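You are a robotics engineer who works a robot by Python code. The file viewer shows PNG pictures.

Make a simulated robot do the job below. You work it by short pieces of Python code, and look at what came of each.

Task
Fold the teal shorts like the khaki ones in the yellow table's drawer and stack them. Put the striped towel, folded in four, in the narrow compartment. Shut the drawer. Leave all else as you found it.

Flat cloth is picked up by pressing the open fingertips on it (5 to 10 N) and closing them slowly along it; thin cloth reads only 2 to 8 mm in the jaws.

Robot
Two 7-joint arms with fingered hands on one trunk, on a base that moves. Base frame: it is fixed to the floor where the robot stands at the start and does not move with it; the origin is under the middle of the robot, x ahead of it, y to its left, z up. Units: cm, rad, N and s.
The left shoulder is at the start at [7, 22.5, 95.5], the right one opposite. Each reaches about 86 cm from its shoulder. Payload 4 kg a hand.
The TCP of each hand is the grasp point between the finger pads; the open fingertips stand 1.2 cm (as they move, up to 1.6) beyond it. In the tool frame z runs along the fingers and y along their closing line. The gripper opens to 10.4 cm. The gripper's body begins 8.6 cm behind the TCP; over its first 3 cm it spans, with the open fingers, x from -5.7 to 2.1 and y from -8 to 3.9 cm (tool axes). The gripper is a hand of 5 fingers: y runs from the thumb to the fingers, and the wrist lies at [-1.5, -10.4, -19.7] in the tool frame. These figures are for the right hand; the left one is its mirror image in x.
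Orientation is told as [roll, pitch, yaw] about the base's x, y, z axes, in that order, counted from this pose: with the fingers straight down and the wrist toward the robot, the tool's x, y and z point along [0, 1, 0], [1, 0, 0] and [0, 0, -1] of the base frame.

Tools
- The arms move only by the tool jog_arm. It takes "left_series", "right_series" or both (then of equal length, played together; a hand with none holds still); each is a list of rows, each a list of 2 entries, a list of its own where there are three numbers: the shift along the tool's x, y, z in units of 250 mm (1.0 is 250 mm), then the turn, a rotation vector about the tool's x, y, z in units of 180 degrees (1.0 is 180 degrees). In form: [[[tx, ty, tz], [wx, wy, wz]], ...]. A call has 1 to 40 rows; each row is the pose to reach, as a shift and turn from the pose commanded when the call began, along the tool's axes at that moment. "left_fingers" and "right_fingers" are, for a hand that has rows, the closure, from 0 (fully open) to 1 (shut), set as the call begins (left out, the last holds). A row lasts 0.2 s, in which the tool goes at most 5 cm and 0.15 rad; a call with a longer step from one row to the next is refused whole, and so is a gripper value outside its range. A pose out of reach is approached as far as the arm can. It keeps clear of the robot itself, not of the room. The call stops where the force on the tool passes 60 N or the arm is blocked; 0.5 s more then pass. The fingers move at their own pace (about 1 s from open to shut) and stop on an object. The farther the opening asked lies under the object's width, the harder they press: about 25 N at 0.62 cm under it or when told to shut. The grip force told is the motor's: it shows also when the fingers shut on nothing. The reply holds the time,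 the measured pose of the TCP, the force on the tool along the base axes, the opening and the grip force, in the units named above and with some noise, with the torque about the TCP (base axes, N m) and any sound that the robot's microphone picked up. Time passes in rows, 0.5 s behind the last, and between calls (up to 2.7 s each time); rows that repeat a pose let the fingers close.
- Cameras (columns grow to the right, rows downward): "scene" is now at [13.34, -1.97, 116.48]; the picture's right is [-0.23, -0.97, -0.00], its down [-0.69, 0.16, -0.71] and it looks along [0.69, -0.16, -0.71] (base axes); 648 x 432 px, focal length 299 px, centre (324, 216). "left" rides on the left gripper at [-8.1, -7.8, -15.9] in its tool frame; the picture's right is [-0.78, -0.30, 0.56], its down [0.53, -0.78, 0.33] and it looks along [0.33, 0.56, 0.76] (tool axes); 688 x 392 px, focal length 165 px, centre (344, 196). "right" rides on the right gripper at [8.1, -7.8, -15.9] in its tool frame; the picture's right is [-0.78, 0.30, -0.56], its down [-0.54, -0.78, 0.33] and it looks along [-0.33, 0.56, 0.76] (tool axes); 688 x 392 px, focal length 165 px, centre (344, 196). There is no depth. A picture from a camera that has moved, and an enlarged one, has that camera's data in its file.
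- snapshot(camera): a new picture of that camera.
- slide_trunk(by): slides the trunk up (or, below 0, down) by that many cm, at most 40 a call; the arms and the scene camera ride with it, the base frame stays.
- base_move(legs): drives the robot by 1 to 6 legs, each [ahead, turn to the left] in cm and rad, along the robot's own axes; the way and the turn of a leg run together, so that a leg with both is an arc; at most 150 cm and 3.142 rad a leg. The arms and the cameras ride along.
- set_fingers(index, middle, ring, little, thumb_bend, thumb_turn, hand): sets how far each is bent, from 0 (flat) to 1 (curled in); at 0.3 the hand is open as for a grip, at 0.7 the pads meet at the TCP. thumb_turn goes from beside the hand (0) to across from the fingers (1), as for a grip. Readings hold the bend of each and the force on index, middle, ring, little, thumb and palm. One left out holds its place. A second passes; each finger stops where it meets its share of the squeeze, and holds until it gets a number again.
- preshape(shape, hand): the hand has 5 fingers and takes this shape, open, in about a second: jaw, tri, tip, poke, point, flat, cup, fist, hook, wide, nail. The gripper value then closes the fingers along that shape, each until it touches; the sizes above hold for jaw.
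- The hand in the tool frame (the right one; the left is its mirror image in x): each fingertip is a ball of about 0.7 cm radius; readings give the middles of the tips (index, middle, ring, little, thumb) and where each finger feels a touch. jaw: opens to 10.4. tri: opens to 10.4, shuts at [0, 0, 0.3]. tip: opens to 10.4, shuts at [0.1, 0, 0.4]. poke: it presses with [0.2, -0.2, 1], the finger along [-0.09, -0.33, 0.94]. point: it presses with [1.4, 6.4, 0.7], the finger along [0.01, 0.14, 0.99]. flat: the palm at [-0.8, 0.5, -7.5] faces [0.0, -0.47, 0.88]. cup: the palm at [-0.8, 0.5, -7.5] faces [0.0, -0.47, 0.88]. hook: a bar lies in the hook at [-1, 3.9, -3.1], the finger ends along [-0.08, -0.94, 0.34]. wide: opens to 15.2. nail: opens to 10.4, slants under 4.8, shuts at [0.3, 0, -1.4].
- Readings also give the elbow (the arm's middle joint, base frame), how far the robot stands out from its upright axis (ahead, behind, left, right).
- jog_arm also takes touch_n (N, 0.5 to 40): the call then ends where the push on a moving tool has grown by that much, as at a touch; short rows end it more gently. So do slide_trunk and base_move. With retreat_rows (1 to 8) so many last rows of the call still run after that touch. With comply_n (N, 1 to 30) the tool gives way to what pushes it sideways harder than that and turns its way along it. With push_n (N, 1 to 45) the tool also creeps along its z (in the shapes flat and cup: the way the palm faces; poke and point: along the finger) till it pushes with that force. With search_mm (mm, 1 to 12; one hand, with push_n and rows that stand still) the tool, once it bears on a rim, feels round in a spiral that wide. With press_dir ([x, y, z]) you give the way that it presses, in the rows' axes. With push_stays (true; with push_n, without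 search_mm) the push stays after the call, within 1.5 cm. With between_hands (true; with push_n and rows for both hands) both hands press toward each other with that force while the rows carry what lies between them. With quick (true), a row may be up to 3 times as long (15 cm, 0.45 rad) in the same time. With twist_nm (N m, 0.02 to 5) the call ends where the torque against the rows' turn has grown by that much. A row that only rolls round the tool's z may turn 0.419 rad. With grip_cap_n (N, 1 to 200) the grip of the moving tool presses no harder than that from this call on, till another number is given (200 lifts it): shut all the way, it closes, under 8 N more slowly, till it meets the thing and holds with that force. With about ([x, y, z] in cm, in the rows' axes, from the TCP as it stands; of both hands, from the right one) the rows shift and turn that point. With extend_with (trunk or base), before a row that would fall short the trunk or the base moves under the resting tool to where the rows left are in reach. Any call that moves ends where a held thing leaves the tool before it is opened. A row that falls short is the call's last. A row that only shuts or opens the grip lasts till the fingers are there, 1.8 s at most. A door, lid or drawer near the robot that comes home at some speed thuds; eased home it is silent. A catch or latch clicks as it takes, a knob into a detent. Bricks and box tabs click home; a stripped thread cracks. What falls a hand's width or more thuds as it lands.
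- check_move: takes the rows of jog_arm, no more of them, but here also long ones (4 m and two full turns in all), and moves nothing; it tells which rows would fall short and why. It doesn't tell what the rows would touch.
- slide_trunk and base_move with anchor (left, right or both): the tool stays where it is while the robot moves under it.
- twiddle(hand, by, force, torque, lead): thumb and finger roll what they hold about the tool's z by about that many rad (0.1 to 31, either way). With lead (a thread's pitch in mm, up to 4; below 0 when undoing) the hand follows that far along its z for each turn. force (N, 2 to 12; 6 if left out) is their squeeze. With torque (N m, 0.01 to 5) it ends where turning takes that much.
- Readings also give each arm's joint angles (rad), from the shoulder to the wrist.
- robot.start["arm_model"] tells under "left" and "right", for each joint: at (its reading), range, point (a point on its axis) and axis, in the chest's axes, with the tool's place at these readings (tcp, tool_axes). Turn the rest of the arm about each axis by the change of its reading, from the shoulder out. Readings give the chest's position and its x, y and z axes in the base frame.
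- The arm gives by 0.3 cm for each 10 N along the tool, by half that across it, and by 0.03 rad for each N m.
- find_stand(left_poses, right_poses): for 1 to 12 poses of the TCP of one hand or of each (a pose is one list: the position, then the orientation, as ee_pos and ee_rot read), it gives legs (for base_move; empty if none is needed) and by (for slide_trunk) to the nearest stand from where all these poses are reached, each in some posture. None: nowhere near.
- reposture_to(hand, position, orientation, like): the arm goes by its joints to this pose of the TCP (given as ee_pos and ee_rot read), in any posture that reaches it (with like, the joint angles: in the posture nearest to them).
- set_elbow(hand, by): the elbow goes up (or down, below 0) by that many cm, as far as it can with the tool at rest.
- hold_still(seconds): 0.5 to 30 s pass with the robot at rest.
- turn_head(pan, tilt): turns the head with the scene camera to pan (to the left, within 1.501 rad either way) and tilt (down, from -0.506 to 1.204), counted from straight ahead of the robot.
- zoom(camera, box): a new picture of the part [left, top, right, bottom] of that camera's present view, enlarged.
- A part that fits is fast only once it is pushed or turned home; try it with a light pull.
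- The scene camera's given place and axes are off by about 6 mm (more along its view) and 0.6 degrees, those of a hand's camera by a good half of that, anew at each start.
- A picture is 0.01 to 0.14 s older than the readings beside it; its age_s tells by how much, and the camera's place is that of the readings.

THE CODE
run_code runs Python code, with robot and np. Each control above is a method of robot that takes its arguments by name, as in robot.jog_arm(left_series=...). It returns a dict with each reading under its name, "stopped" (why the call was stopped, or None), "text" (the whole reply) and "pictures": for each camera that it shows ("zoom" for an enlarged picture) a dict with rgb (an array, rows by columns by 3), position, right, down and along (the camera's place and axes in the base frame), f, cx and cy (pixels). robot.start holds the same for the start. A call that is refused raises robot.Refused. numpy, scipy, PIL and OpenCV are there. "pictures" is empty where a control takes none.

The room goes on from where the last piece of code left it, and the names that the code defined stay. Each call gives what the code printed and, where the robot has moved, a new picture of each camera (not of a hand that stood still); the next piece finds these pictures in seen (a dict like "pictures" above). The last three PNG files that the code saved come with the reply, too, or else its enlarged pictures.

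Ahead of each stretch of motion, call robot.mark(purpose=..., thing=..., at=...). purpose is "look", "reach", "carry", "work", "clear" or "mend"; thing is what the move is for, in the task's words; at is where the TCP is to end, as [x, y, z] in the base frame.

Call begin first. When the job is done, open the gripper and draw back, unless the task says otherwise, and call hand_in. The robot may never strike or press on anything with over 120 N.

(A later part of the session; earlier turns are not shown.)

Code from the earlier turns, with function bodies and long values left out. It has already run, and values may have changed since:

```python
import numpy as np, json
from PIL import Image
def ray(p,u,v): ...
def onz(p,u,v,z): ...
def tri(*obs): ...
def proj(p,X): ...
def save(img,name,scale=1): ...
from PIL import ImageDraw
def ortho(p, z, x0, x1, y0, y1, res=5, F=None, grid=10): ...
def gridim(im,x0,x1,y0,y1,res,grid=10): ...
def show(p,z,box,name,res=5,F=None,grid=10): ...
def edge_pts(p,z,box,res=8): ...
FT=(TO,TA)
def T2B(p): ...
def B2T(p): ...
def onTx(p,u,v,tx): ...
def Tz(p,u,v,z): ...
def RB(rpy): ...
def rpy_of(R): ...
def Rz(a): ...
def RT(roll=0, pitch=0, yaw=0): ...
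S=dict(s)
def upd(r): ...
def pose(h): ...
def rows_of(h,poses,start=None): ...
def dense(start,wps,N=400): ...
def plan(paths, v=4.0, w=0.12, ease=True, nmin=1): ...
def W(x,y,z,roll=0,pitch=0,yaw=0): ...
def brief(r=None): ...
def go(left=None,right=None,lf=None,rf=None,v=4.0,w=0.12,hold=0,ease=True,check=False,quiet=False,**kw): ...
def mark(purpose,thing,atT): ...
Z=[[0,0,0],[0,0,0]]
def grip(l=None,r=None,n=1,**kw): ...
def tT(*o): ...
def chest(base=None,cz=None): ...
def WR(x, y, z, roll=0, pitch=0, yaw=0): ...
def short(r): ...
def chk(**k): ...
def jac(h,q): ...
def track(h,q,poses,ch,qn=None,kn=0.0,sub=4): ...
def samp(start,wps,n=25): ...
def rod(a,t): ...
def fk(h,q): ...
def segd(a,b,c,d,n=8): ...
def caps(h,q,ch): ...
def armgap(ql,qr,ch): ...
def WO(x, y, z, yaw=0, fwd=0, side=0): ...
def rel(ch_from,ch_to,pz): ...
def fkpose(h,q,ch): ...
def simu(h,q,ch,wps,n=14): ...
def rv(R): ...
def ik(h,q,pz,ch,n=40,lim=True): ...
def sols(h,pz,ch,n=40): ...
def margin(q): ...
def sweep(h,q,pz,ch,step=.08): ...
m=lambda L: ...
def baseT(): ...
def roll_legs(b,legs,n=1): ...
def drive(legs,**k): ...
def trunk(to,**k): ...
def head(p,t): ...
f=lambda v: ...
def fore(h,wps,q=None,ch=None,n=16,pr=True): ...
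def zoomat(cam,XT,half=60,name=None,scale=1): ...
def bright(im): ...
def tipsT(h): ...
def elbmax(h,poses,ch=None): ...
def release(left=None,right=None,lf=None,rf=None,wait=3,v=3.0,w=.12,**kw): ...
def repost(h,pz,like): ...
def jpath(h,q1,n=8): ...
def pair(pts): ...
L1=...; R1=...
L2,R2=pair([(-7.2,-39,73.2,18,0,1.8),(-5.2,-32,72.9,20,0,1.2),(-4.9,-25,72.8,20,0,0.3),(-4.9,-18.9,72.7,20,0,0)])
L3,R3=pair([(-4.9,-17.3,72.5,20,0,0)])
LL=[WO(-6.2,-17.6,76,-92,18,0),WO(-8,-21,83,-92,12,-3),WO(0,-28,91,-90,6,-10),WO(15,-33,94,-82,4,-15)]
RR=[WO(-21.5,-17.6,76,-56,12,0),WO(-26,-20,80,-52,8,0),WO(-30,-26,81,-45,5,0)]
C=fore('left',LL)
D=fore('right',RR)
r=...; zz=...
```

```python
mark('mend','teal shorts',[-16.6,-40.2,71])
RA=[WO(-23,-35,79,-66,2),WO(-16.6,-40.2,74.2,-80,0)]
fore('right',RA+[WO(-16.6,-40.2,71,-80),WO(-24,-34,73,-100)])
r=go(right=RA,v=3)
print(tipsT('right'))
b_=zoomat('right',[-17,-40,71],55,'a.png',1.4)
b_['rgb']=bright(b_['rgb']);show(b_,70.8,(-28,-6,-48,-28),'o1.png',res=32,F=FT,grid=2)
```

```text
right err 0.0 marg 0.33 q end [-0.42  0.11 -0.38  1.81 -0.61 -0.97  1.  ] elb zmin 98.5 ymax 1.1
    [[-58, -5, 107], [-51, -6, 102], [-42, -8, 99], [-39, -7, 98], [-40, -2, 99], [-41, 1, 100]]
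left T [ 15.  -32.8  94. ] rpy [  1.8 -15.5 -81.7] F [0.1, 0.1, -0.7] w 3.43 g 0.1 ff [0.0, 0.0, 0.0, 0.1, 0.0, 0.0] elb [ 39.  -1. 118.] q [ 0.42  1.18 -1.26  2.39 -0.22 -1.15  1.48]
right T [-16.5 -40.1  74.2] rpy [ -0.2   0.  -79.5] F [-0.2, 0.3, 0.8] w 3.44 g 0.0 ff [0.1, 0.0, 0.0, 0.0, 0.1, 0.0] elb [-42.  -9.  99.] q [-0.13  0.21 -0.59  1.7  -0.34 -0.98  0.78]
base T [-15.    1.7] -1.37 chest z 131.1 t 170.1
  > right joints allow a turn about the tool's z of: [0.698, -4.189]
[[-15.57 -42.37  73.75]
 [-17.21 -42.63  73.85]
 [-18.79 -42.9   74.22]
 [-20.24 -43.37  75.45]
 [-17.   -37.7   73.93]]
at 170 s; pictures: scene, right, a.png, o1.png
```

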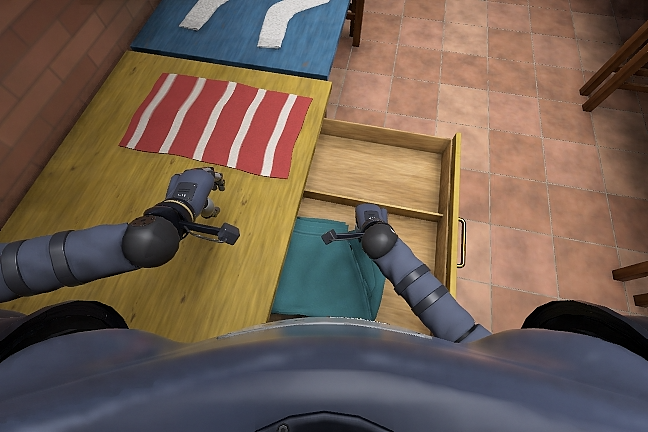

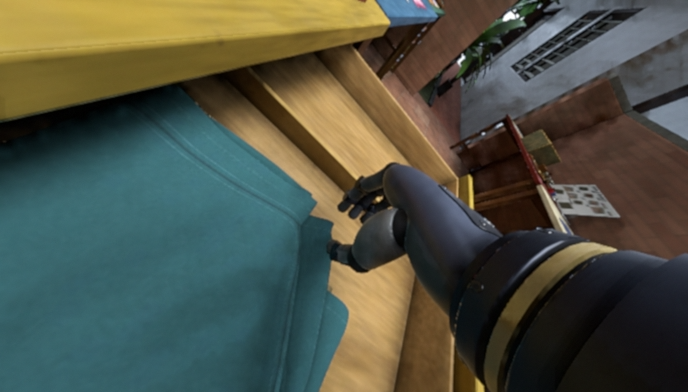

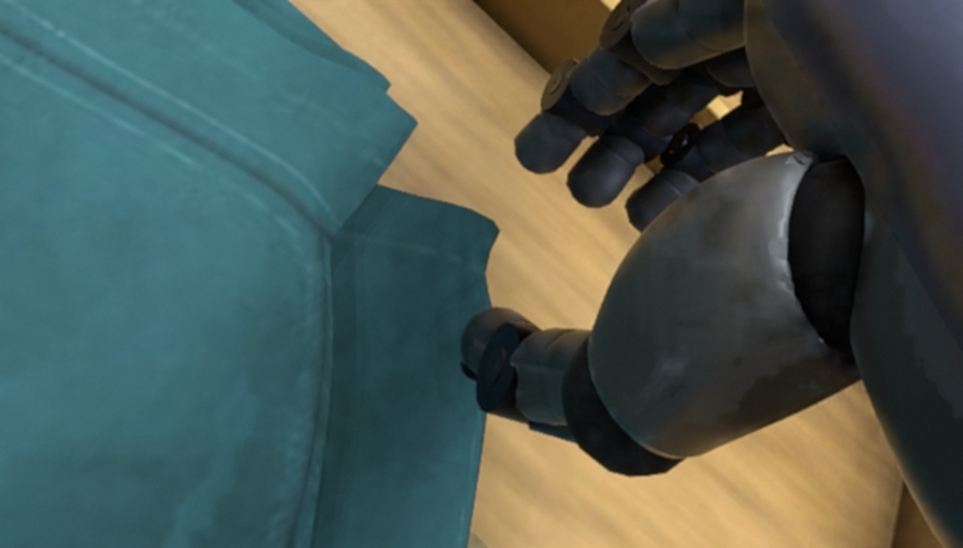

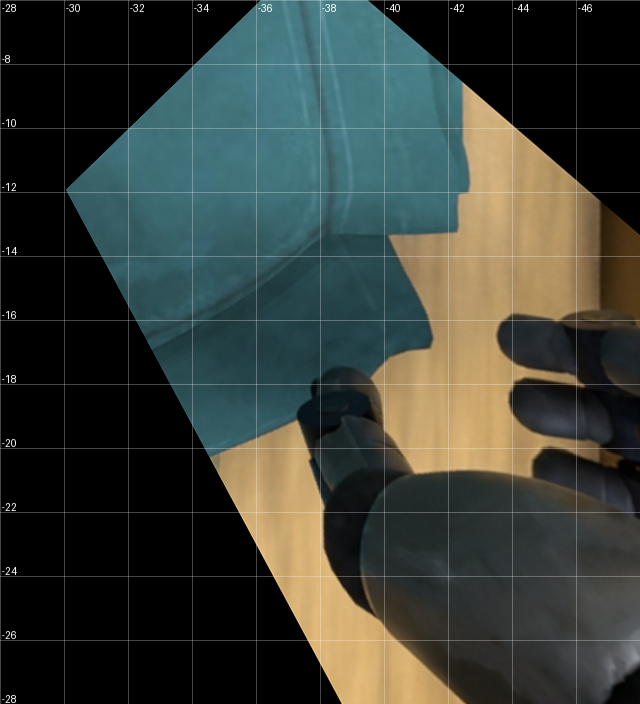

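```python
def pinch(hands,opening,shift=0.0,push=6,n=9,cap=14):
    # press, then close slowly; shift: cm along the tool's y during closing (dict or number)
    a={h[0]:opening for h in hands}
    r=upd(robot.jog_arm(**{h+'_series':[Z]*4 for h in hands},push_n=push))
    k={}
    for h in hands:
        sh=shift[h] if isinstance(shift,dict) else shift
        k[h+'_series']=[[[0,min(i,n-2)/(n-2)*sh/25,0],[0,0,0]] for i in range(1,n+1)];k[h+'_fingers']=1.0
    r=upd(robot.jog_arm(**k,push_n=push,grip_cap_n=7));brief(r)
    for h in hands: print(h,tipsT(h).tolist())
    return r
r=go(right=[WO(-16.1,-39.8,72.4,-80,0),WO(-16.1,-39.8,70.2,-80,0)],v=0.6,ease=False,touch_n=3,quiet=True);print(r['stopped'],B2T(pose('right')[0]))
r=pinch(['right'],0.68,shift=-0.6,n=8)
b_=zoomat('right',[-17,-40,71],45,'a.png',1.2)
```

```text
stopped in row 7 (right hand): the force on the tool changed by as much as was asked; the commanded pose now lies on the row's line, as far along as the tool got [-16.00062661 -39.89872113  70.7       ]
left T [ 15.1 -32.7  94. ] rpy [  1.8 -15.5 -81.7] F [-0.3, 0.1, -0.4] w 3.43 g 0.0 ff [0.0, 0.0, 0.0, 0.0, 0.0, 0.0] elb [ 39.  -1. 118.] q [ 0.42  1.18 -1.26  2.39 -0.22 -1.15  1.48]
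right T [-16.1 -39.2  70.7] rpy [ -0.1  -0.1 -80. ] F [-1.3, 1.4, 7.4] w 0.34 g 7.2 ff [0.0, 0.0, 0.1, 0.1, 0.0, 0.0] elb [-42.  -9.  98.] q [-0.1   0.21 -0.65  1.58 -0.39 -0.9   0.9 ]
base T [-15.    1.7] -1.37 chest z 131.09 t 175.6
  > right joints allow a turn about the tool's z of: [0.698, -1.222]
right [[-15.53, -39.11, 70.4], [-17.13, -39.49, 70.26], [-18.81, -39.76, 70.58], [-20.12, -40.18, 71.85], [-16.38, -37.54, 70.44]]
at 176 s; pictures: scene, right, a.png
```

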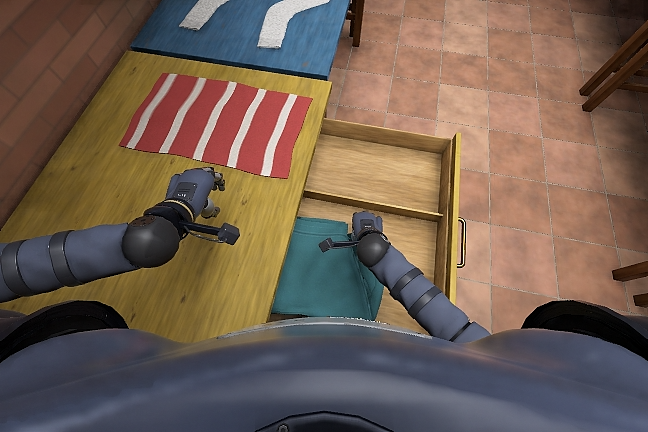

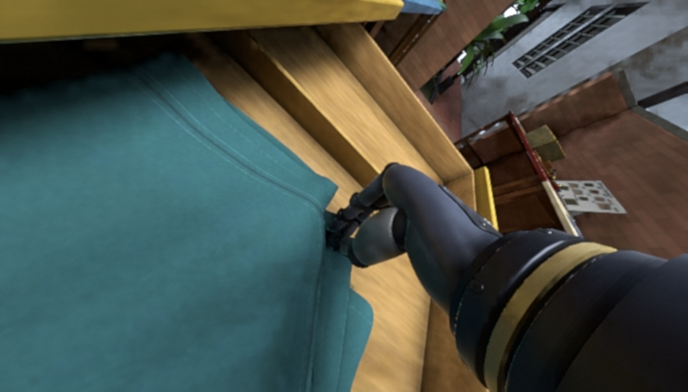

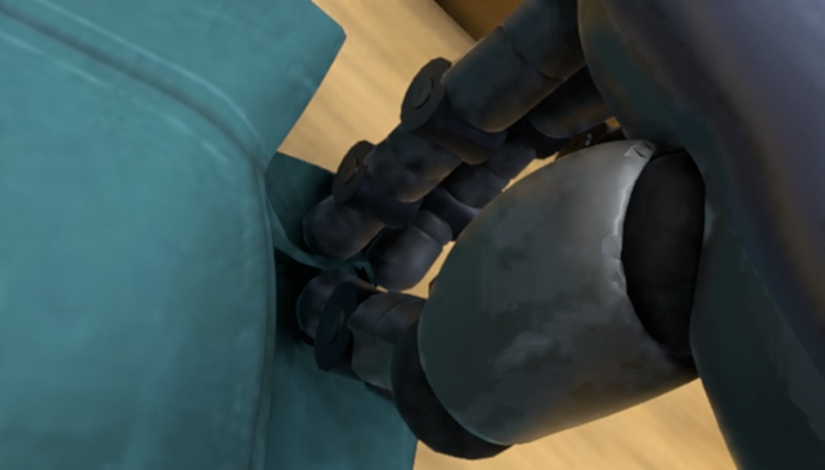

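```python
r=go(right=[WO(-18,-38.6,71.9,-84,0),WO(-21.5,-36,72.3,-92,0),WO(-23.6,-33.2,72.1,-98,0)],v=0.9,grip_cap_n=12)
b_=zoomat('right',[-18,-28,71],120,'a.png',1.4)
zz=zoomat('scene',[-12,-30,71],70,'b.png',1.5)
```

```text
left T [ 14.9 -32.7  94. ] rpy [  1.8 -15.5 -81.7] F [0.3, -0.2, -0.7] w 3.43 g 0.1 ff [0.1, 0.0, 0.0, 0.0, 0.1, 0.0] elb [ 39.  -1. 118.] q [ 0.42  1.18 -1.26  2.39 -0.22 -1.16  1.48]
right T [-23.6 -33.2  71.8] rpy [  0.4  -0.3 -98.3] F [1.0, 0.0, 0.6] w 0.0 g 11.8 ff [0.1, 0.0, 0.0, 0.0, 0.0, 0.0] elb [-44.  -1. 100.] q [-0.38  0.23 -0.52  1.79 -0.6  -0.99  1.16]
base T [-15.    1.7] -1.37 chest z 131.11 t 179.0
  > right joints allow a turn about the tool's z of: [0.698, -1.571]
at 179 s; pictures: scene, right, a.png, b.png
```

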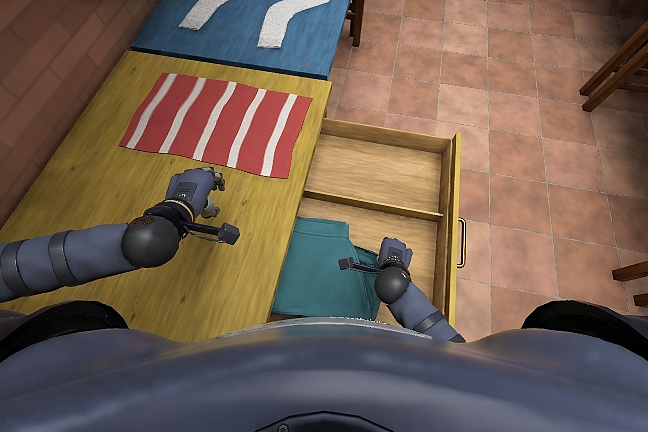

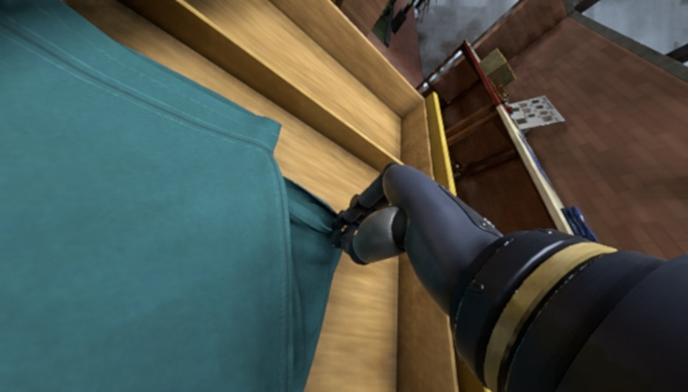

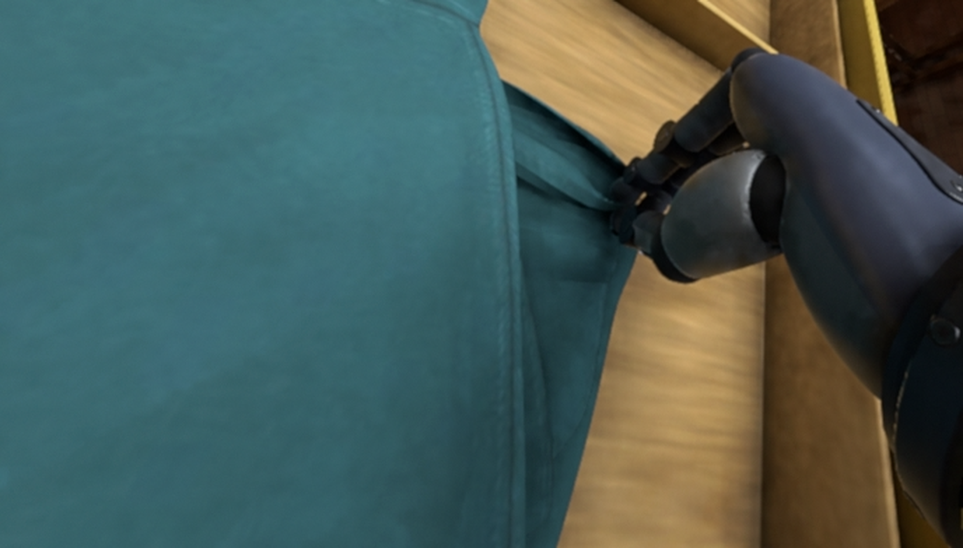

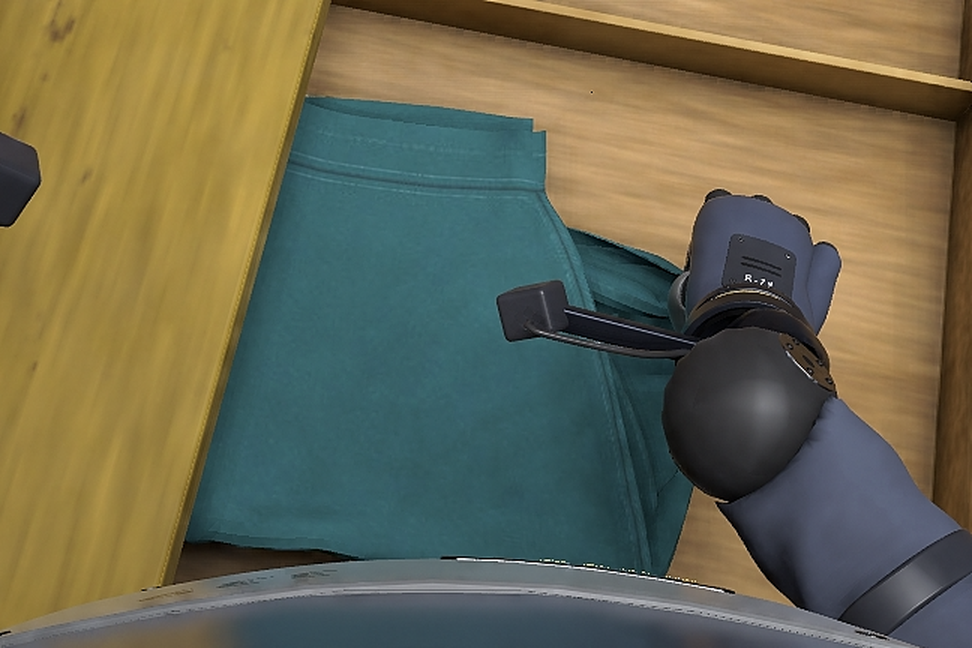

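```python
RR=[WO(-23.8,-33.3,76,-98,0),WO(-27,-38,86,-88,4,-5),WO(-30,-44,94,-80,8,-10)]
fore('right',RR)
mark('clear','teal shorts',[-30,-44,94])
r=release(right=RR,rf=0.6,grip_cap_n=200,v=3.5)
zz=zoomat('scene',[-12,-30,71],70,'a.png',1.5)
zz['rgb']=bright(zz['rgb']);show(zz,71.0,(-34,8,-50,-10),'o1.png',res=20,F=FT,grid=2)
b_=zoomat('right',[-12,-30,71],130,'b.png',1.5)
```

```text
right err 0.0 marg 0.18 q end [-0.27  0.76 -0.25  2.33  0.14 -1.04  0.81] elb zmin 100.6 ymax -0.7
    [[-46, -1, 101], [-49, -2, 102], [-52, -4, 103], [-55, -6, 104], [-58, -9, 106], [-59, -10, 107]]
left T [ 14.9 -32.7  94. ] rpy [  1.8 -15.5 -81.7] F [0.1, -0.4, -0.2] w 3.43 g 0.0 ff [0.0, 0.0, 0.0, 0.1, 0.0, 0.0] elb [ 39.  -1. 118.] q [ 0.42  1.18 -1.26  2.39 -0.22 -1.16  1.48]
right T [-30.  -44.1  94. ] rpy [  6.2 -10.8 -79.9] F [-0.2, 0.5, 0.5] w 4.09 g 0.1 ff [0.0, 0.0, 0.0, 0.0, 0.0, 0.0] elb [-59. -10. 107.] q [-0.26  0.76 -0.24  2.33  0.15 -1.05  0.8 ]
base T [-15.    1.7] -1.37 chest z 131.13 t 183.4
  > right joints allow a turn about the tool's z of: [1.571, -0.873]
at 183 s; pictures: scene, right, a.png, o1.png, b.png
```

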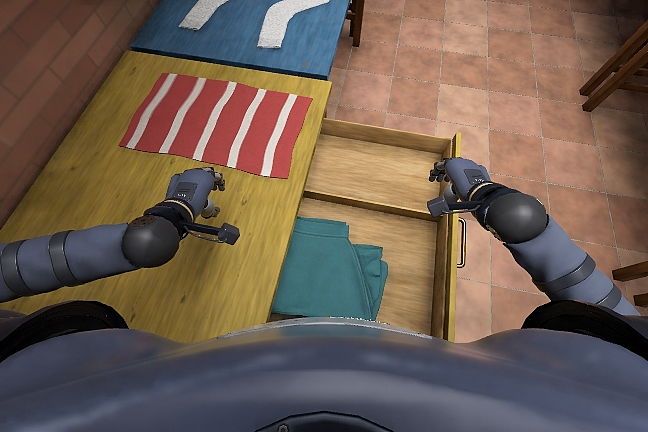

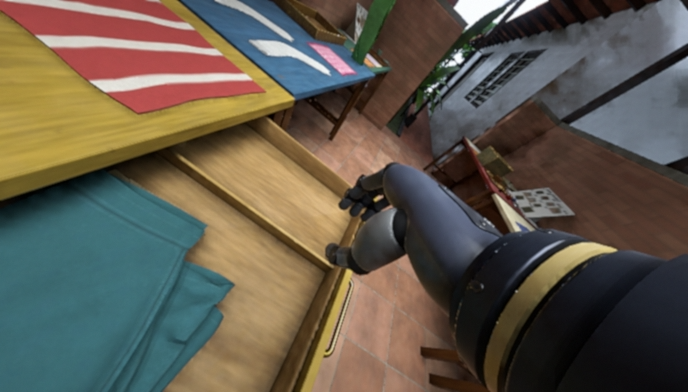

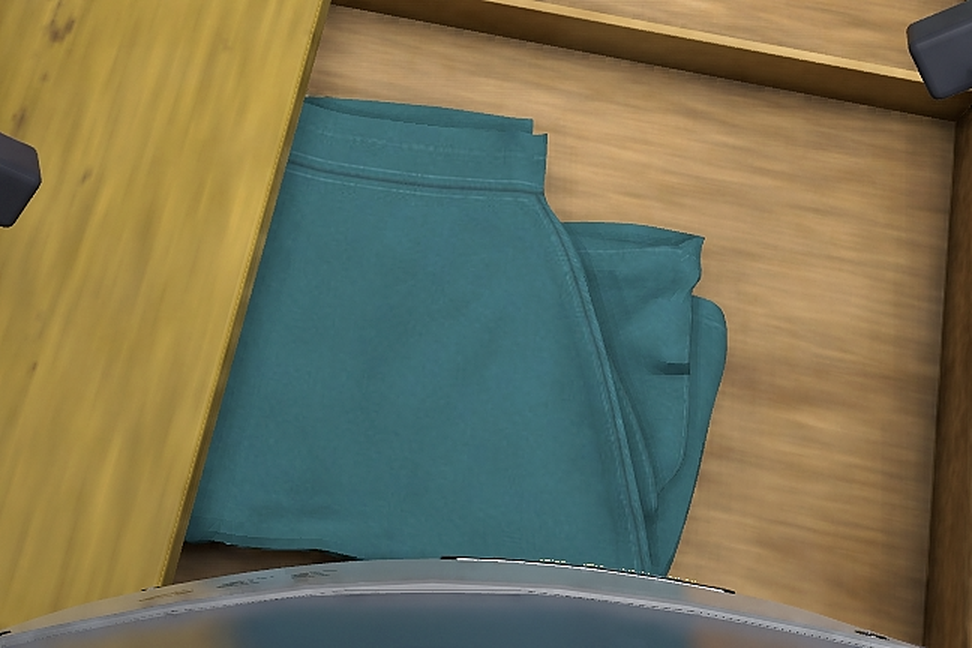

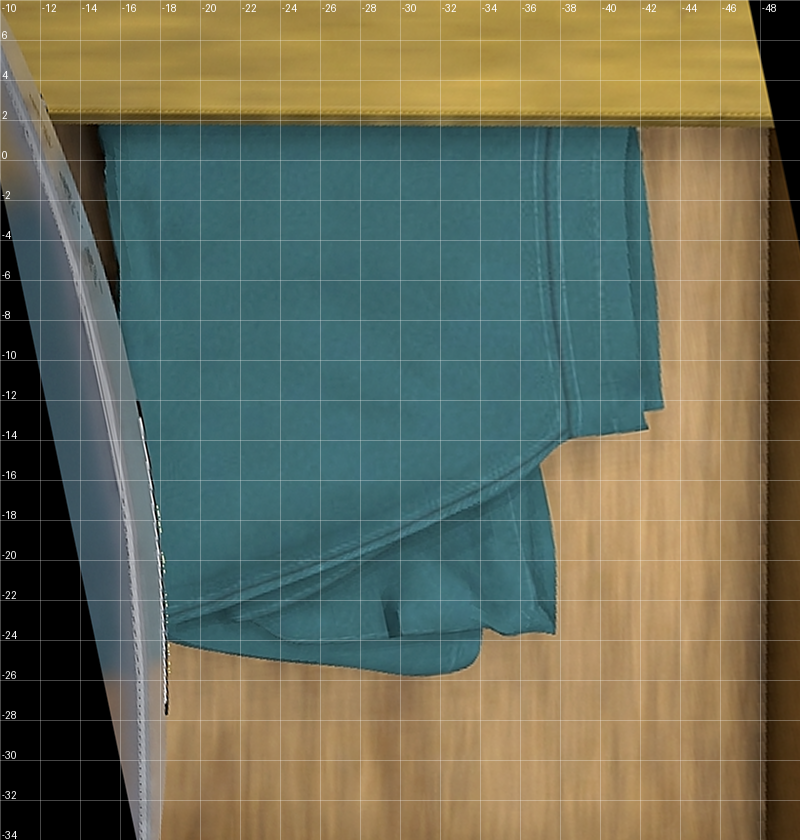

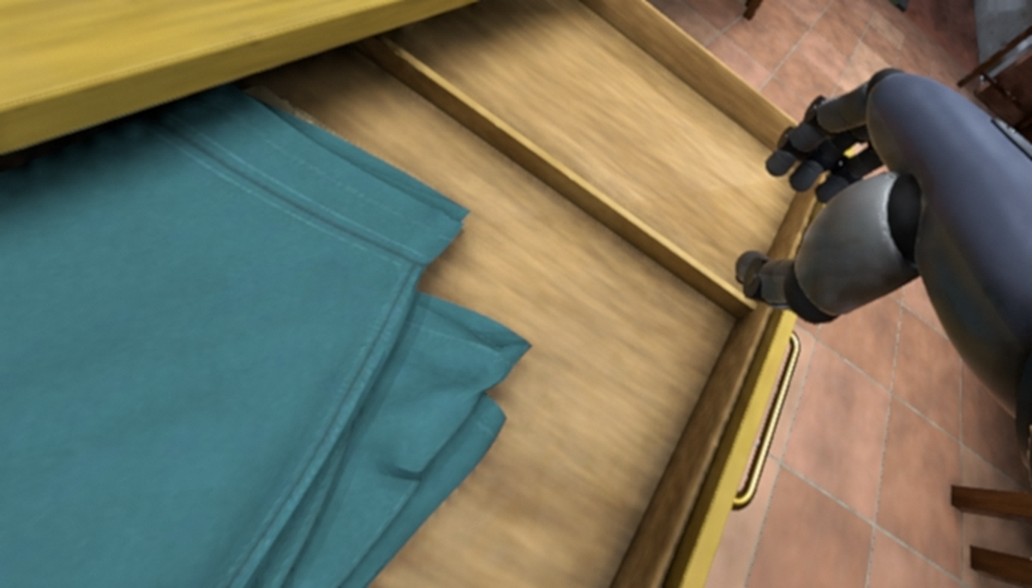

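```python
import os,glob
fs=sorted(glob.glob('*right*.png'));print(fs)
im=Image.open(fs[-1]);print(im.info)
P4=dict(seen)
zz=robot.zoom(camera='scene',box=[90,40,350,210])['pictures']['zoom']
show(zz,80.6,(-4,62,-90,-40),'o1.png',res=13,F=FT,grid=5)
```

```text
[]
Traceback (most recent call last):
  File "code72", line 4, in <module>
    im=Image.open(fs[-1]);print(im.info)
                  ~~^^^^
IndexError: list index out of range
at 183 s; pictures: none, as the robot has not moved
```

```python
print(os.getcwd(),os.listdir('.')[:40])
P4=dict(seen)
zz=robot.zoom(camera='scene',box=[90,40,350,210])['pictures']['zoom']
show(zz,80.6,(-4,62,-90,-40),'o1.png',res=13,F=FT,grid=5)
```

```text
/workdir/runs/start0 ['o3.png', 'now.json', '.link', '.new', 'a.png', '.mark', 'c.png', '.shown', 'o1.png', 'printed.txt', 'o2.png', 'pics', 'b.png']
at 183 s; pictures: o1.png
```

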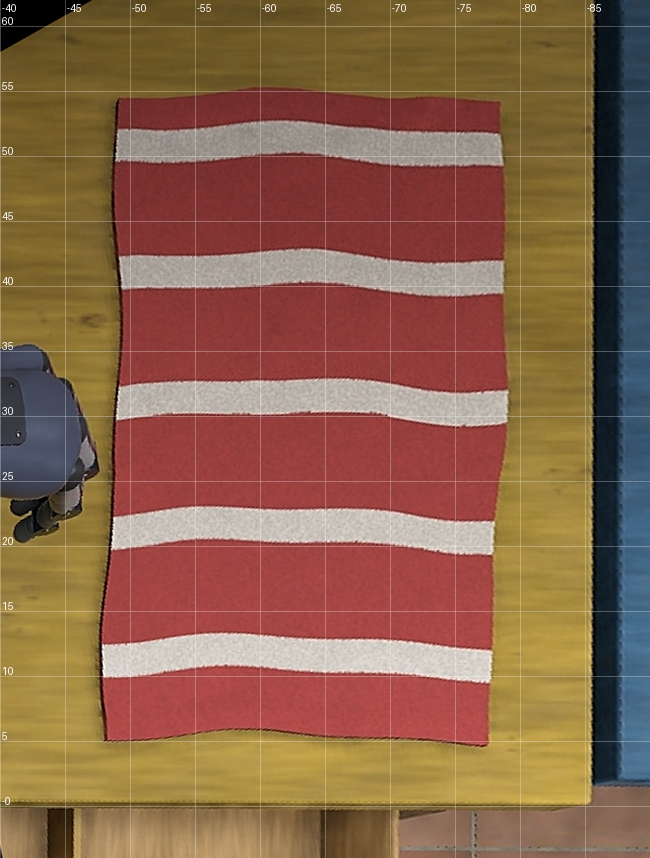

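View /workdir/runs/start0

```text
150M	/workdir/runs/start0
624K	/workdir/runs/start0/a.png
588K	/workdir/runs/start0/b.png
580K	/workdir/runs/start0/c.png
4.0K	/workdir/runs/start0/now.json
608K	/workdir/runs/start0/o1.png
348K	/workdir/runs/start0/o2.png
112K	/workdir/runs/start0/o3.png
88M	/workdir/runs/start0/pics
4.0K	/workdir/runs/start0/pics/000_left.json
336K	/workdir/runs/start0/pics/000_left.png
4.0K	/workdir/runs/start0/pics/000_right.json
348K	/workdir/runs/start0/pics/000_right.png
4.0K	/workdir/runs/start0/pics/000_scene.json
392K	/workdir/runs/start0/pics/000_scene.png
4.0K	/workdir/runs/start0/pics/001_left.json
332K	/workdir/runs/start0/pics/001_left.png
4.0K	/workdir/runs/start0/pics/001_right.json
340K	/workdir/runs/start0/pics/001_right.png
4.0K	/workdir/runs/start0/pics/001_scene.json
392K	/workdir/runs/start0/pics/001_scene.png
4.0K	/workdir/runs/start0/pics/002_zoom.json
348K	/workdir/runs/start0/pics/002_zoom.png
4.0K	/workdir/runs/start0/pics/003_zoom.json
384K	/workdir/runs/start0/pics/003_zoom.png
4.0K	/workdir/runs/start0/pics/004_zoom.json
356K	/workdir/runs/start0/pics/004_zoom.png
4.0K	/workdir/runs/start0/pics/005_zoom.json
328K	/workdir/runs/start0/pics/005_zoom.png
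4.0K	/workdir/runs/start0/pics/006_zoom.json
360K	/workdir/runs/start0/pics/006_zoom.png
4.0K	/workdir/runs/start0/pics/007_zoom.json
324K	/workdir/runs/start0/pics/007_zoom.png
4.0K	/workdir/runs/start0/pics/010_left.json
332K	/workdir/runs/start0/pics/010_left.png
4.0K	/workdir/runs/start0/pics/010_right.json
340K	/workdir/runs/start0/pics/010_right.png
4.0K	/workdir/runs/start0/pics/010_scene.json
392K	/workdir/runs/start0/pics/010_scene.png
4.0K	/workdir/runs/start0/pics/012_left.json
328K	/workdir/runs/start0/pics/012_left.png
4.0K	/workdir/runs/start0/pics/012_right.json
368K	/workdir/runs/start0/pics/012_right.png
4.0K	/workdir/runs/start0/pics/012_scene.json
396K	/workdir/runs/start0/pics/012_scene.png
4.0K	/workdir/runs/start0/pics/013_zoom.json
312K	/workdir/runs/start0/pics/013_zoom.png
4.0K	/workdir/runs/start0/pics/015_left.json
340K	/workdir/runs/start0/pics/015_left.png
4.0K	/workdir/runs/start0/pics/015_right.json
356K	/workdir/runs/start0/pics/015_right.png
4.0K	/workdir/runs/start0/pics/015_scene.json
396K	/workdir/runs/start0/pics/015_scene.png
4.0K	/workdir/runs/start0/pics/017_left.json
336K	/workdir/runs/start0/pics/017_left.png
4.0K	/workdir/runs/start0/pics/017_right.json
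356K	/workdir/runs/start0/pics/017_right.png
4.0K	/workdir/runs/start0/pics/017_scene.json
396K	/workdir/runs/start0/pics/017_scene.png
4.0K	/workdir/runs/start0/pics/019_left.json
332K	/workdir/runs/start0/pics/019_left.png
4.0K	/workdir/runs/start0/pics/019_right.json
360K	/workdir/runs/start0/pics/019_right.png
4.0K	/workdir/runs/start0/pics/019_scene.json
412K	/workdir/runs/start0/pics/019_scene.png
4.0K	/workdir/runs/start0/pics/020_zoom.json
332K	/workdir/runs/start0/pics/020_zoom.png
4.0K	/workdir/runs/start0/pics/021_left.json
340K	/workdir/runs/start0/pics/021_left.png
4.0K	/workdir/runs/start0/pics/024_left.json
332K	/workdir/runs/start0/pics/024_left.png
4.0K	/workdir/runs/start0/pics/024_right.json
364K	/workdir/runs/start0/pics/024_right.png
4.0K	/workdir/runs/start0/pics/024_scene.json
412K	/workdir/runs/start0/pics/024_scene.png
4.0K	/workdir/runs/start0/pics/025_zoom.json
344K	/workdir/runs/start0/pics/025_zoom.png
4.0K	/workdir/runs/start0/pics/026_zoom.json
304K	/workdir/runs/start0/pics/026_zoom.png
4.0K	/workdir/runs/start0/pics/027_zoom.json
396K	/workdir/runs/start0/pics/027_zoom.png
4.0K	/workdir/runs/start0/pics/028_zoom.json
332K	/workdir/runs/start0/pics/028_zoom.png
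4.0K	/workdir/runs/start0/pics/030_left.json
332K	/workdir/runs/start0/pics/030_left.png
4.0K	/workdir/runs/start0/pics/030_right.json
364K	/workdir/runs/start0/pics/030_right.png
4.0K	/workdir/runs/start0/pics/030_scene.json
412K	/workdir/runs/start0/pics/030_scene.png
4.0K	/workdir/runs/start0/pics/037_left.json
336K	/workdir/runs/start0/pics/037_left.png
4.0K	/workdir/runs/start0/pics/037_right.json
360K	/workdir/runs/start0/pics/037_right.png
4.0K	/workdir/runs/start0/pics/037_scene.json
412K	/workdir/runs/start0/pics/037_scene.png
4.0K	/workdir/runs/start0/pics/045_left.json
332K	/workdir/runs/start0/pics/045_left.png
4.0K	/workdir/runs/start0/pics/045_right.json
360K	/workdir/runs/start0/pics/045_right.png
4.0K	/workdir/runs/start0/pics/045_scene.json
412K	/workdir/runs/start0/pics/045_scene.png
4.0K	/workdir/runs/start0/pics/047_left.json
328K	/workdir/runs/start0/pics/047_left.png
4.0K	/workdir/runs/start0/pics/047_right.json
364K	/workdir/runs/start0/pics/047_right.png
4.0K	/workdir/runs/start0/pics/047_scene.json
412K	/workdir/runs/start0/pics/047_scene.png
4.0K	/workdir/runs/start0/pics/049_left.json
340K	/workdir/runs/start0/pics/049_left.png
4.0K	/workdir/runs/start0/pics/049_right.json
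356K	/workdir/runs/start0/pics/049_right.png
4.0K	/workdir/runs/start0/pics/049_scene.json
412K	/workdir/runs/start0/pics/049_scene.png
4.0K	/workdir/runs/start0/pics/051_left.json
332K	/workdir/runs/start0/pics/051_left.png
4.0K	/workdir/runs/start0/pics/051_right.json
368K	/workdir/runs/start0/pics/051_right.png
4.0K	/workdir/runs/start0/pics/051_scene.json
412K	/workdir/runs/start0/pics/051_scene.png
4.0K	/workdir/runs/start0/pics/055_left.json
296K	/workdir/runs/start0/pics/055_left.png
4.0K	/workdir/runs/start0/pics/055_right.json
348K	/workdir/runs/start0/pics/055_right.png
4.0K	/workdir/runs/start0/pics/055_scene.json
348K	/workdir/runs/start0/pics/055_scene.png
4.0K	/workdir/runs/start0/pics/056_zoom.json
316K	/workdir/runs/start0/pics/056_zoom.png
4.0K	/workdir/runs/start0/pics/057_zoom.json
276K	/workdir/runs/start0/pics/057_zoom.png
4.0K	/workdir/runs/start0/pics/060_left.json
292K	/workdir/runs/start0/pics/060_left.png
4.0K	/workdir/runs/start0/pics/060_right.json
296K	/workdir/runs/start0/pics/060_right.png
4.0K	/workdir/runs/start0/pics/060_scene.json
348K	/workdir/runs/start0/pics/060_scene.png
4.0K	/workdir/runs/start0/pics/061_right.json
292K	/workdir/runs/start0/pics/061_right.png
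4.0K	/workdir/runs/start0/pics/062_zoom.json
296K	/workdir/runs/start0/pics/062_zoom.png
4.0K	/workdir/runs/start0/pics/064_right.json
288K	/workdir/runs/start0/pics/064_right.png
4.0K	/workdir/runs/start0/pics/065_zoom.json
288K	/workdir/runs/start0/pics/065_zoom.png
4.0K	/workdir/runs/start0/pics/066_left.json
292K	/workdir/runs/start0/pics/066_left.png
4.0K	/workdir/runs/start0/pics/066_right.json
292K	/workdir/runs/start0/pics/066_right.png
4.0K	/workdir/runs/start0/pics/066_scene.json
348K	/workdir/runs/start0/pics/066_scene.png
4.0K	/workdir/runs/start0/pics/069_right.json
288K	/workdir/runs/start0/pics/069_right.png
4.0K	/workdir/runs/start0/pics/070_zoom.json
288K	/workdir/runs/start0/pics/070_zoom.png
4.0K	/workdir/runs/start0/pics/071_left.json
292K	/workdir/runs/start0/pics/071_left.png
4.0K	/workdir/runs/start0/pics/071_right.json
296K	/workdir/runs/start0/pics/071_right.png
4.0K	/workdir/runs/start0/pics/071_scene.json
348K	/workdir/runs/start0/pics/071_scene.png
4.0K	/workdir/runs/start0/pics/073_right.json
304K	/workdir/runs/start0/pics/073_right.png
4.0K	/workdir/runs/start0/pics/074_zoom.json
292K	/workdir/runs/start0/pics/074_zoom.png
4.0K	/workdir/runs/start0/pics/075_left.json
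300K	/workdir/runs/start0/pics/075_left.png
4.0K	/workdir/runs/start0/pics/075_right.json
312K	/workdir/runs/start0/pics/075_right.png
4.0K	/workdir/runs/start0/pics/075_scene.json
348K	/workdir/runs/start0/pics/075_scene.png
4.0K	/workdir/runs/start0/pics/076_scene.json
348K	/workdir/runs/start0/pics/076_scene.png
4.0K	/workdir/runs/start0/pics/077_zoom.json
300K	/workdir/runs/start0/pics/077_zoom.png
4.0K	/workdir/runs/start0/pics/078_left.json
296K	/workdir/runs/start0/pics/078_left.png
4.0K	/workdir/runs/start0/pics/079_zoom.json
288K	/workdir/runs/start0/pics/079_zoom.png
4.0K	/workdir/runs/start0/pics/081_left.json
292K	/workdir/runs/start0/pics/081_left.png
< truncated lines 180-345 >
4.0K	/workdir/runs/start0/pics/168_right.json
320K	/workdir/runs/start0/pics/168_right.png
4.0K	/workdir/runs/start0/pics/168_scene.json
404K	/workdir/runs/start0/pics/168_scene.png
4.0K	/workdir/runs/start0/pics/171_right.json
356K	/workdir/runs/start0/pics/171_right.png
4.0K	/workdir/runs/start0/pics/172_scene.json
400K	/workdir/runs/start0/pics/172_scene.png
4.0K	/workdir/runs/start0/pics/173_zoom.json
360K	/workdir/runs/start0/pics/173_zoom.png
4.0K	/workdir/runs/start0/pics/174_left.json
336K	/workdir/runs/start0/pics/174_left.png
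4.0K	/workdir/runs/start0/pics/174_right.json
360K	/workdir/runs/start0/pics/174_right.png
4.0K	/workdir/runs/start0/pics/174_scene.json
400K	/workdir/runs/start0/pics/174_scene.png
4.0K	/workdir/runs/start0/pics/177_left.json
340K	/workdir/runs/start0/pics/177_left.png
4.0K	/workdir/runs/start0/pics/178_zoom.json
292K	/workdir/runs/start0/pics/178_zoom.png
4.0K	/workdir/runs/start0/pics/179_right.json
368K	/workdir/runs/start0/pics/179_right.png
4.0K	/workdir/runs/start0/pics/180_zoom.json
324K	/workdir/runs/start0/pics/180_zoom.png
4.0K	/workdir/runs/start0/pics/181_left.json
344K	/workdir/runs/start0/pics/181_left.png
4.0K	/workdir/runs/start0/pics/181_right.json
364K	/workdir/runs/start0/pics/181_right.png
4.0K	/workdir/runs/start0/pics/181_scene.json
400K	/workdir/runs/start0/pics/181_scene.png
4.0K	/workdir/runs/start0/pics/184_left.json
340K	/workdir/runs/start0/pics/184_left.png
4.0K	/workdir/runs/start0/pics/185_zoom.json
284K	/workdir/runs/start0/pics/185_zoom.png
4.0K	/workdir/runs/start0/pics/186_right.json
364K	/workdir/runs/start0/pics/186_right.png
4.0K	/workdir/runs/start0/pics/187_zoom.json
308K	/workdir/runs/start0/pics/187_zoom.png
4.0K	/workdir/runs/start0/pics/188_left.json
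340K	/workdir/runs/start0/pics/188_left.png
4.0K	/workdir/runs/start0/pics/188_right.json
368K	/workdir/runs/start0/pics/188_right.png
4.0K	/workdir/runs/start0/pics/188_scene.json
400K	/workdir/runs/start0/pics/188_scene.png
4.0K	/workdir/runs/start0/pics/191_left.json
340K	/workdir/runs/start0/pics/191_left.png
4.0K	/workdir/runs/start0/pics/192_zoom.json
288K	/workdir/runs/start0/pics/192_zoom.png
4.0K	/workdir/runs/start0/pics/193_right.json
360K	/workdir/runs/start0/pics/193_right.png
4.0K	/workdir/runs/start0/pics/194_zoom.json
300K	/workdir/runs/start0/pics/194_zoom.png
4.0K	/workdir/runs/start0/pics/195_left.json
340K	/workdir/runs/start0/pics/195_left.png
4.0K	/workdir/runs/start0/pics/195_right.json
356K	/workdir/runs/start0/pics/195_right.png
4.0K	/workdir/runs/start0/pics/195_scene.json
400K	/workdir/runs/start0/pics/195_scene.png
4.0K	/workdir/runs/start0/pics/197_left.json
344K	/workdir/runs/start0/pics/197_left.png
4.0K	/workdir/runs/start0/pics/198_zoom.json
296K	/workdir/runs/start0/pics/198_zoom.png
4.0K	/workdir/runs/start0/pics/199_right.json
372K	/workdir/runs/start0/pics/199_right.png
4.0K	/workdir/runs/start0/pics/200_zoom.json
328K	/workdir/runs/start0/pics/200_zoom.png
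4.0K	/workdir/runs/start0/pics/201_left.json
332K	/workdir/runs/start0/pics/201_left.png
4.0K	/workdir/runs/start0/pics/201_right.json
368K	/workdir/runs/start0/pics/201_right.png
4.0K	/workdir/runs/start0/pics/201_scene.json
400K	/workdir/runs/start0/pics/201_scene.png
4.0K	/workdir/runs/start0/pics/204_scene.json
400K	/workdir/runs/start0/pics/204_scene.png
4.0K	/workdir/runs/start0/pics/205_zoom.json
356K	/workdir/runs/start0/pics/205_zoom.png
4.0K	/workdir/runs/start0/pics/206_left.json
348K	/workdir/runs/start0/pics/206_left.png
4.0K	/workdir/runs/start0/pics/206_right.json
356K	/workdir/runs/start0/pics/206_right.png
4.0K	/workdir/runs/start0/pics/206_scene.json
400K	/workdir/runs/start0/pics/206_scene.png
4.0K	/workdir/runs/start0/pics/207_left.json
352K	/workdir/runs/start0/pics/207_left.png
4.0K	/workdir/runs/start0/pics/208_zoom.json
328K	/workdir/runs/start0/pics/208_zoom.png
4.0K	/workdir/runs/start0/pics/209_right.json
368K	/workdir/runs/start0/pics/209_right.png
4.0K	/workdir/runs/start0/pics/210_zoom.json
344K	/workdir/runs/start0/pics/210_zoom.png
4.0K	/workdir/runs/start0/pics/211_scene.json
400K	/workdir/runs/start0/pics/211_scene.png
4.0K	/workdir/runs/start0/pics/212_zoom.json
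332K	/workdir/runs/start0/pics/212_zoom.png
4.0K	/workdir/runs/start0/pics/215_scene.json
400K	/workdir/runs/start0/pics/215_scene.png
4.0K	/workdir/runs/start0/pics/216_zoom.json
384K	/workdir/runs/start0/pics/216_zoom.png
4.0K	/workdir/runs/start0/pics/217_left.json
332K	/workdir/runs/start0/pics/217_left.png
4.0K	/workdir/runs/start0/pics/217_right.json
352K	/workdir/runs/start0/pics/217_right.png
4.0K	/workdir/runs/start0/pics/217_scene.json
400K	/workdir/runs/start0/pics/217_scene.png
4.0K	/workdir/runs/start0/pics/219_scene.json
400K	/workdir/runs/start0/pics/219_scene.png
4.0K	/workdir/runs/start0/pics/220_zoom.json
364K	/workdir/runs/start0/pics/220_zoom.png
4.0K	/workdir/runs/start0/pics/221_left.json
328K	/workdir/runs/start0/pics/221_left.png
4.0K	/workdir/runs/start0/pics/221_right.json
360K	/workdir/runs/start0/pics/221_right.png
4.0K	/workdir/runs/start0/pics/221_scene.json
400K	/workdir/runs/start0/pics/221_scene.png
4.0K	/workdir/runs/start0/pics/225_scene.json
404K	/workdir/runs/start0/pics/225_scene.png
4.0K	/workdir/runs/start0/pics/226_zoom.json
352K	/workdir/runs/start0/pics/226_zoom.png
4.0K	/workdir/runs/start0/pics/227_right.json
360K	/workdir/runs/start0/pics/227_right.png
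4.0K	/workdir/runs/start0/pics/228_zoom.json
344K	/workdir/runs/start0/pics/228_zoom.png
4.0K	/workdir/runs/start0/pics/229_left.json
336K	/workdir/runs/start0/pics/229_left.png
4.0K	/workdir/runs/start0/pics/229_right.json
368K	/workdir/runs/start0/pics/229_right.png
4.0K	/workdir/runs/start0/pics/229_scene.json
404K	/workdir/runs/start0/pics/229_scene.png
4.0K	/workdir/runs/start0/pics/231_right.json
336K	/workdir/runs/start0/pics/231_right.png
4.0K	/workdir/runs/start0/pics/232_zoom.json
300K	/workdir/runs/start0/pics/232_zoom.png
4.0K	/workdir/runs/start0/pics/233_left.json
332K	/workdir/runs/start0/pics/233_left.png
4.0K	/workdir/runs/start0/pics/233_right.json
332K	/workdir/runs/start0/pics/233_right.png
4.0K	/workdir/runs/start0/pics/233_scene.json
400K	/workdir/runs/start0/pics/233_scene.png
4.0K	/workdir/runs/start0/pics/237_right.json
336K	/workdir/runs/start0/pics/237_right.png
4.0K	/workdir/runs/start0/pics/238_zoom.json
296K	/workdir/runs/start0/pics/238_zoom.png
4.0K	/workdir/runs/start0/pics/239_left.json
332K	/workdir/runs/start0/pics/239_left.png
4.0K	/workdir/runs/start0/pics/239_right.json
336K	/workdir/runs/start0/pics/239_right.png
4.0K	/workdir/runs/start0/pics/239_scene.json
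404K	/workdir/runs/start0/pics/239_scene.png
4.0K	/workdir/runs/start0/pics/241_right.json
336K	/workdir/runs/start0/pics/241_right.png
4.0K	/workdir/runs/start0/pics/242_zoom.json
292K	/workdir/runs/start0/pics/242_zoom.png
4.0K	/workdir/runs/start0/pics/243_scene.json
400K	/workdir/runs/start0/pics/243_scene.png
4.0K	/workdir/runs/start0/pics/244_zoom.json
356K	/workdir/runs/start0/pics/244_zoom.png
4.0K	/workdir/runs/start0/pics/245_left.json
332K	/workdir/runs/start0/pics/245_left.png
4.0K	/workdir/runs/start0/pics/245_right.json
332K	/workdir/runs/start0/pics/245_right.png
4.0K	/workdir/runs/start0/pics/245_scene.json
400K	/workdir/runs/start0/pics/245_scene.png
4.0K	/workdir/runs/start0/pics/247_scene.json
404K	/workdir/runs/start0/pics/247_scene.png
4.0K	/workdir/runs/start0/pics/248_zoom.json
344K	/workdir/runs/start0/pics/248_zoom.png
4.0K	/workdir/runs/start0/pics/249_right.json
368K	/workdir/runs/start0/pics/249_right.png
4.0K	/workdir/runs/start0/pics/250_zoom.json
340K	/workdir/runs/start0/pics/250_zoom.png
4.0K	/workdir/runs/start0/pics/251_left.json
340K	/workdir/runs/start0/pics/251_left.png
4.0K	/workdir/runs/start0/pics/251_right.json
364K	/workdir/runs/start0/pics/251_right.png
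4.0K	/workdir/runs/start0/pics/251_scene.json
404K	/workdir/runs/start0/pics/251_scene.png
4.0K	/workdir/runs/start0/pics/252_zoom.json
396K	/workdir/runs/start0/pics/252_zoom.png
0	/workdir/runs/start0/printed.txt
```

```python
def loadpic(n):
    j=json.load(open('pics/%s.json'%n));d={k:(np.array(v) if isinstance(v,list) else v) for k,v in j.items()};d['rgb']=np.array(Image.open('pics/%s.png'%n).convert('RGB'));return d
print(open('pics/168_right.json').read())
print([f for f in sorted(os.listdir('pics')) if 'right.png' in f and 74<int(f[:3])<100])
def overlay(n,base,name):
    p=loadpic(n);k=1.5
    I=Image.fromarray(np.clip(p['rgb']*1.0+25,0,255).astype(np.uint8)).resize((1032,588));d=ImageDraw.Draw(I)
    c,Rc=chest(base,0)
    for z_,col in((24.5,'red'),(45,'orange'),(65,'yellow'),(77,'lime')):
        pts=[c+Rc@np.array([x,y,z_]) for x,y in((-7,-7),(-7,7),(-18.5,7),(-18.5,-7),(-7,-7))]
        if all((q-p['position'])@p['along']>2 for q in pts): d.line([tuple(proj(p,q)*k) for q in pts],fill=col,width=1)
    pts=[c+Rc@np.array([27*np.cos(t),27*np.sin(t),24]) for t in np.linspace(0,6.3,50)]
    d.line([tuple(proj(p,q)*k) for q in pts if (q-p['position'])@p['along']>2],fill='cyan')
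    I.save(name)
try:
    overlay('168_right',[-15.0,1.7,-1.37],'a.png');overlay('075_right',[-15.6,1.5,0.017],'b.png')
except Exception as e: print('ERR',e)
```

```text
{"position": [59.33, -8.04, 87.32], "right": [-0.7467, -0.4511, 0.4887], "down": [-0.6472, 0.6623, -0.3776], "along": [-0.1533, -0.5982, -0.7865], "f": 164.6, "cx": 344.0, "cy": 196.0, "age_s": 0.035}
['075_right.png', '081_right.png', '086_right.png', '092_right.png', '095_right.png', '098_right.png']
at 183 s; pictures: a.png, b.png
```

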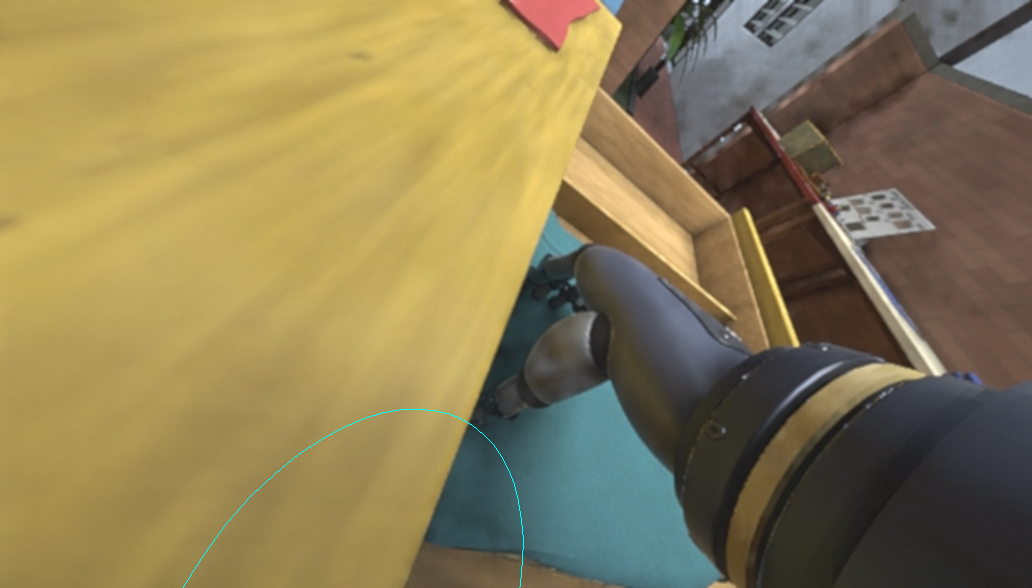

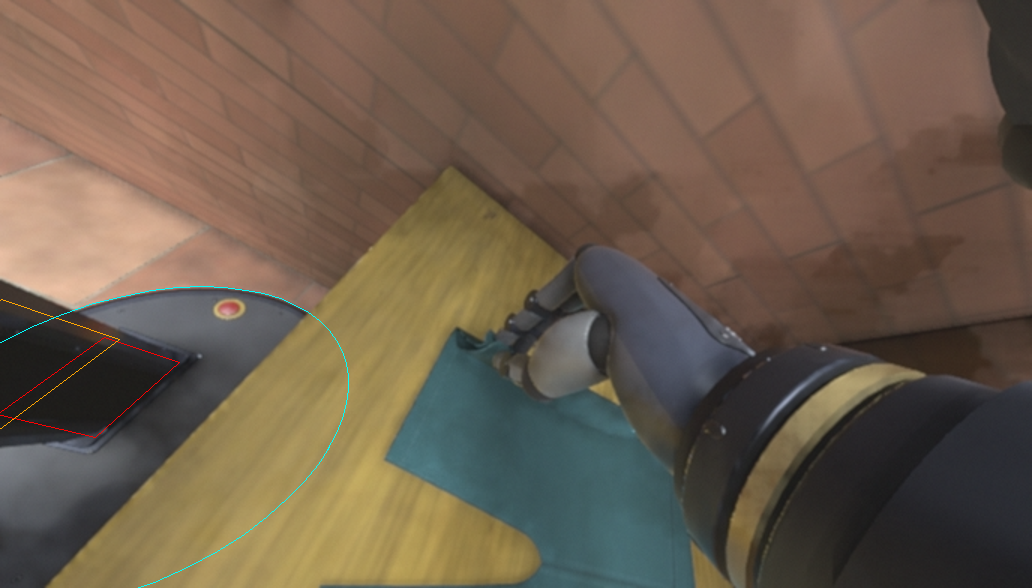

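```python
def overlay(n,base,name):
    p=loadpic(n);k=1.5
    I=Image.fromarray(np.clip((p['rgb']/255.)**0.6*255,0,255).astype(np.uint8)).resize((1032,588));d=ImageDraw.Draw(I)
    c,Rc=chest(base,0)
    for z_,col in((24.5,'red'),(45,'orange'),(65,'yellow'),(77,'lime')):
        pts=[c+Rc@np.array([x,y,z_]) for x,y in((-7,-7),(-7,7),(-18.5,7),(-18.5,-7),(-7,-7))]
        for a_,b_ in zip(pts[:-1],pts[1:]):
            if all((q-p['position'])@p['along']>1 for q in(a_,b_)): d.line([tuple(proj(p,q)*k) for q in(a_,b_)],fill=col,width=1)
    I.save(name)
overlay('174_right',[-15.0,1.7,-1.37],'a.png');overlay('092_right',[-15.6,1.5,0.017],'b.png');overlay('098_right',[-15.6,1.5,0.017],'c.png')
```

```text
at 183 s; pictures: a.png, b.png, c.png
```

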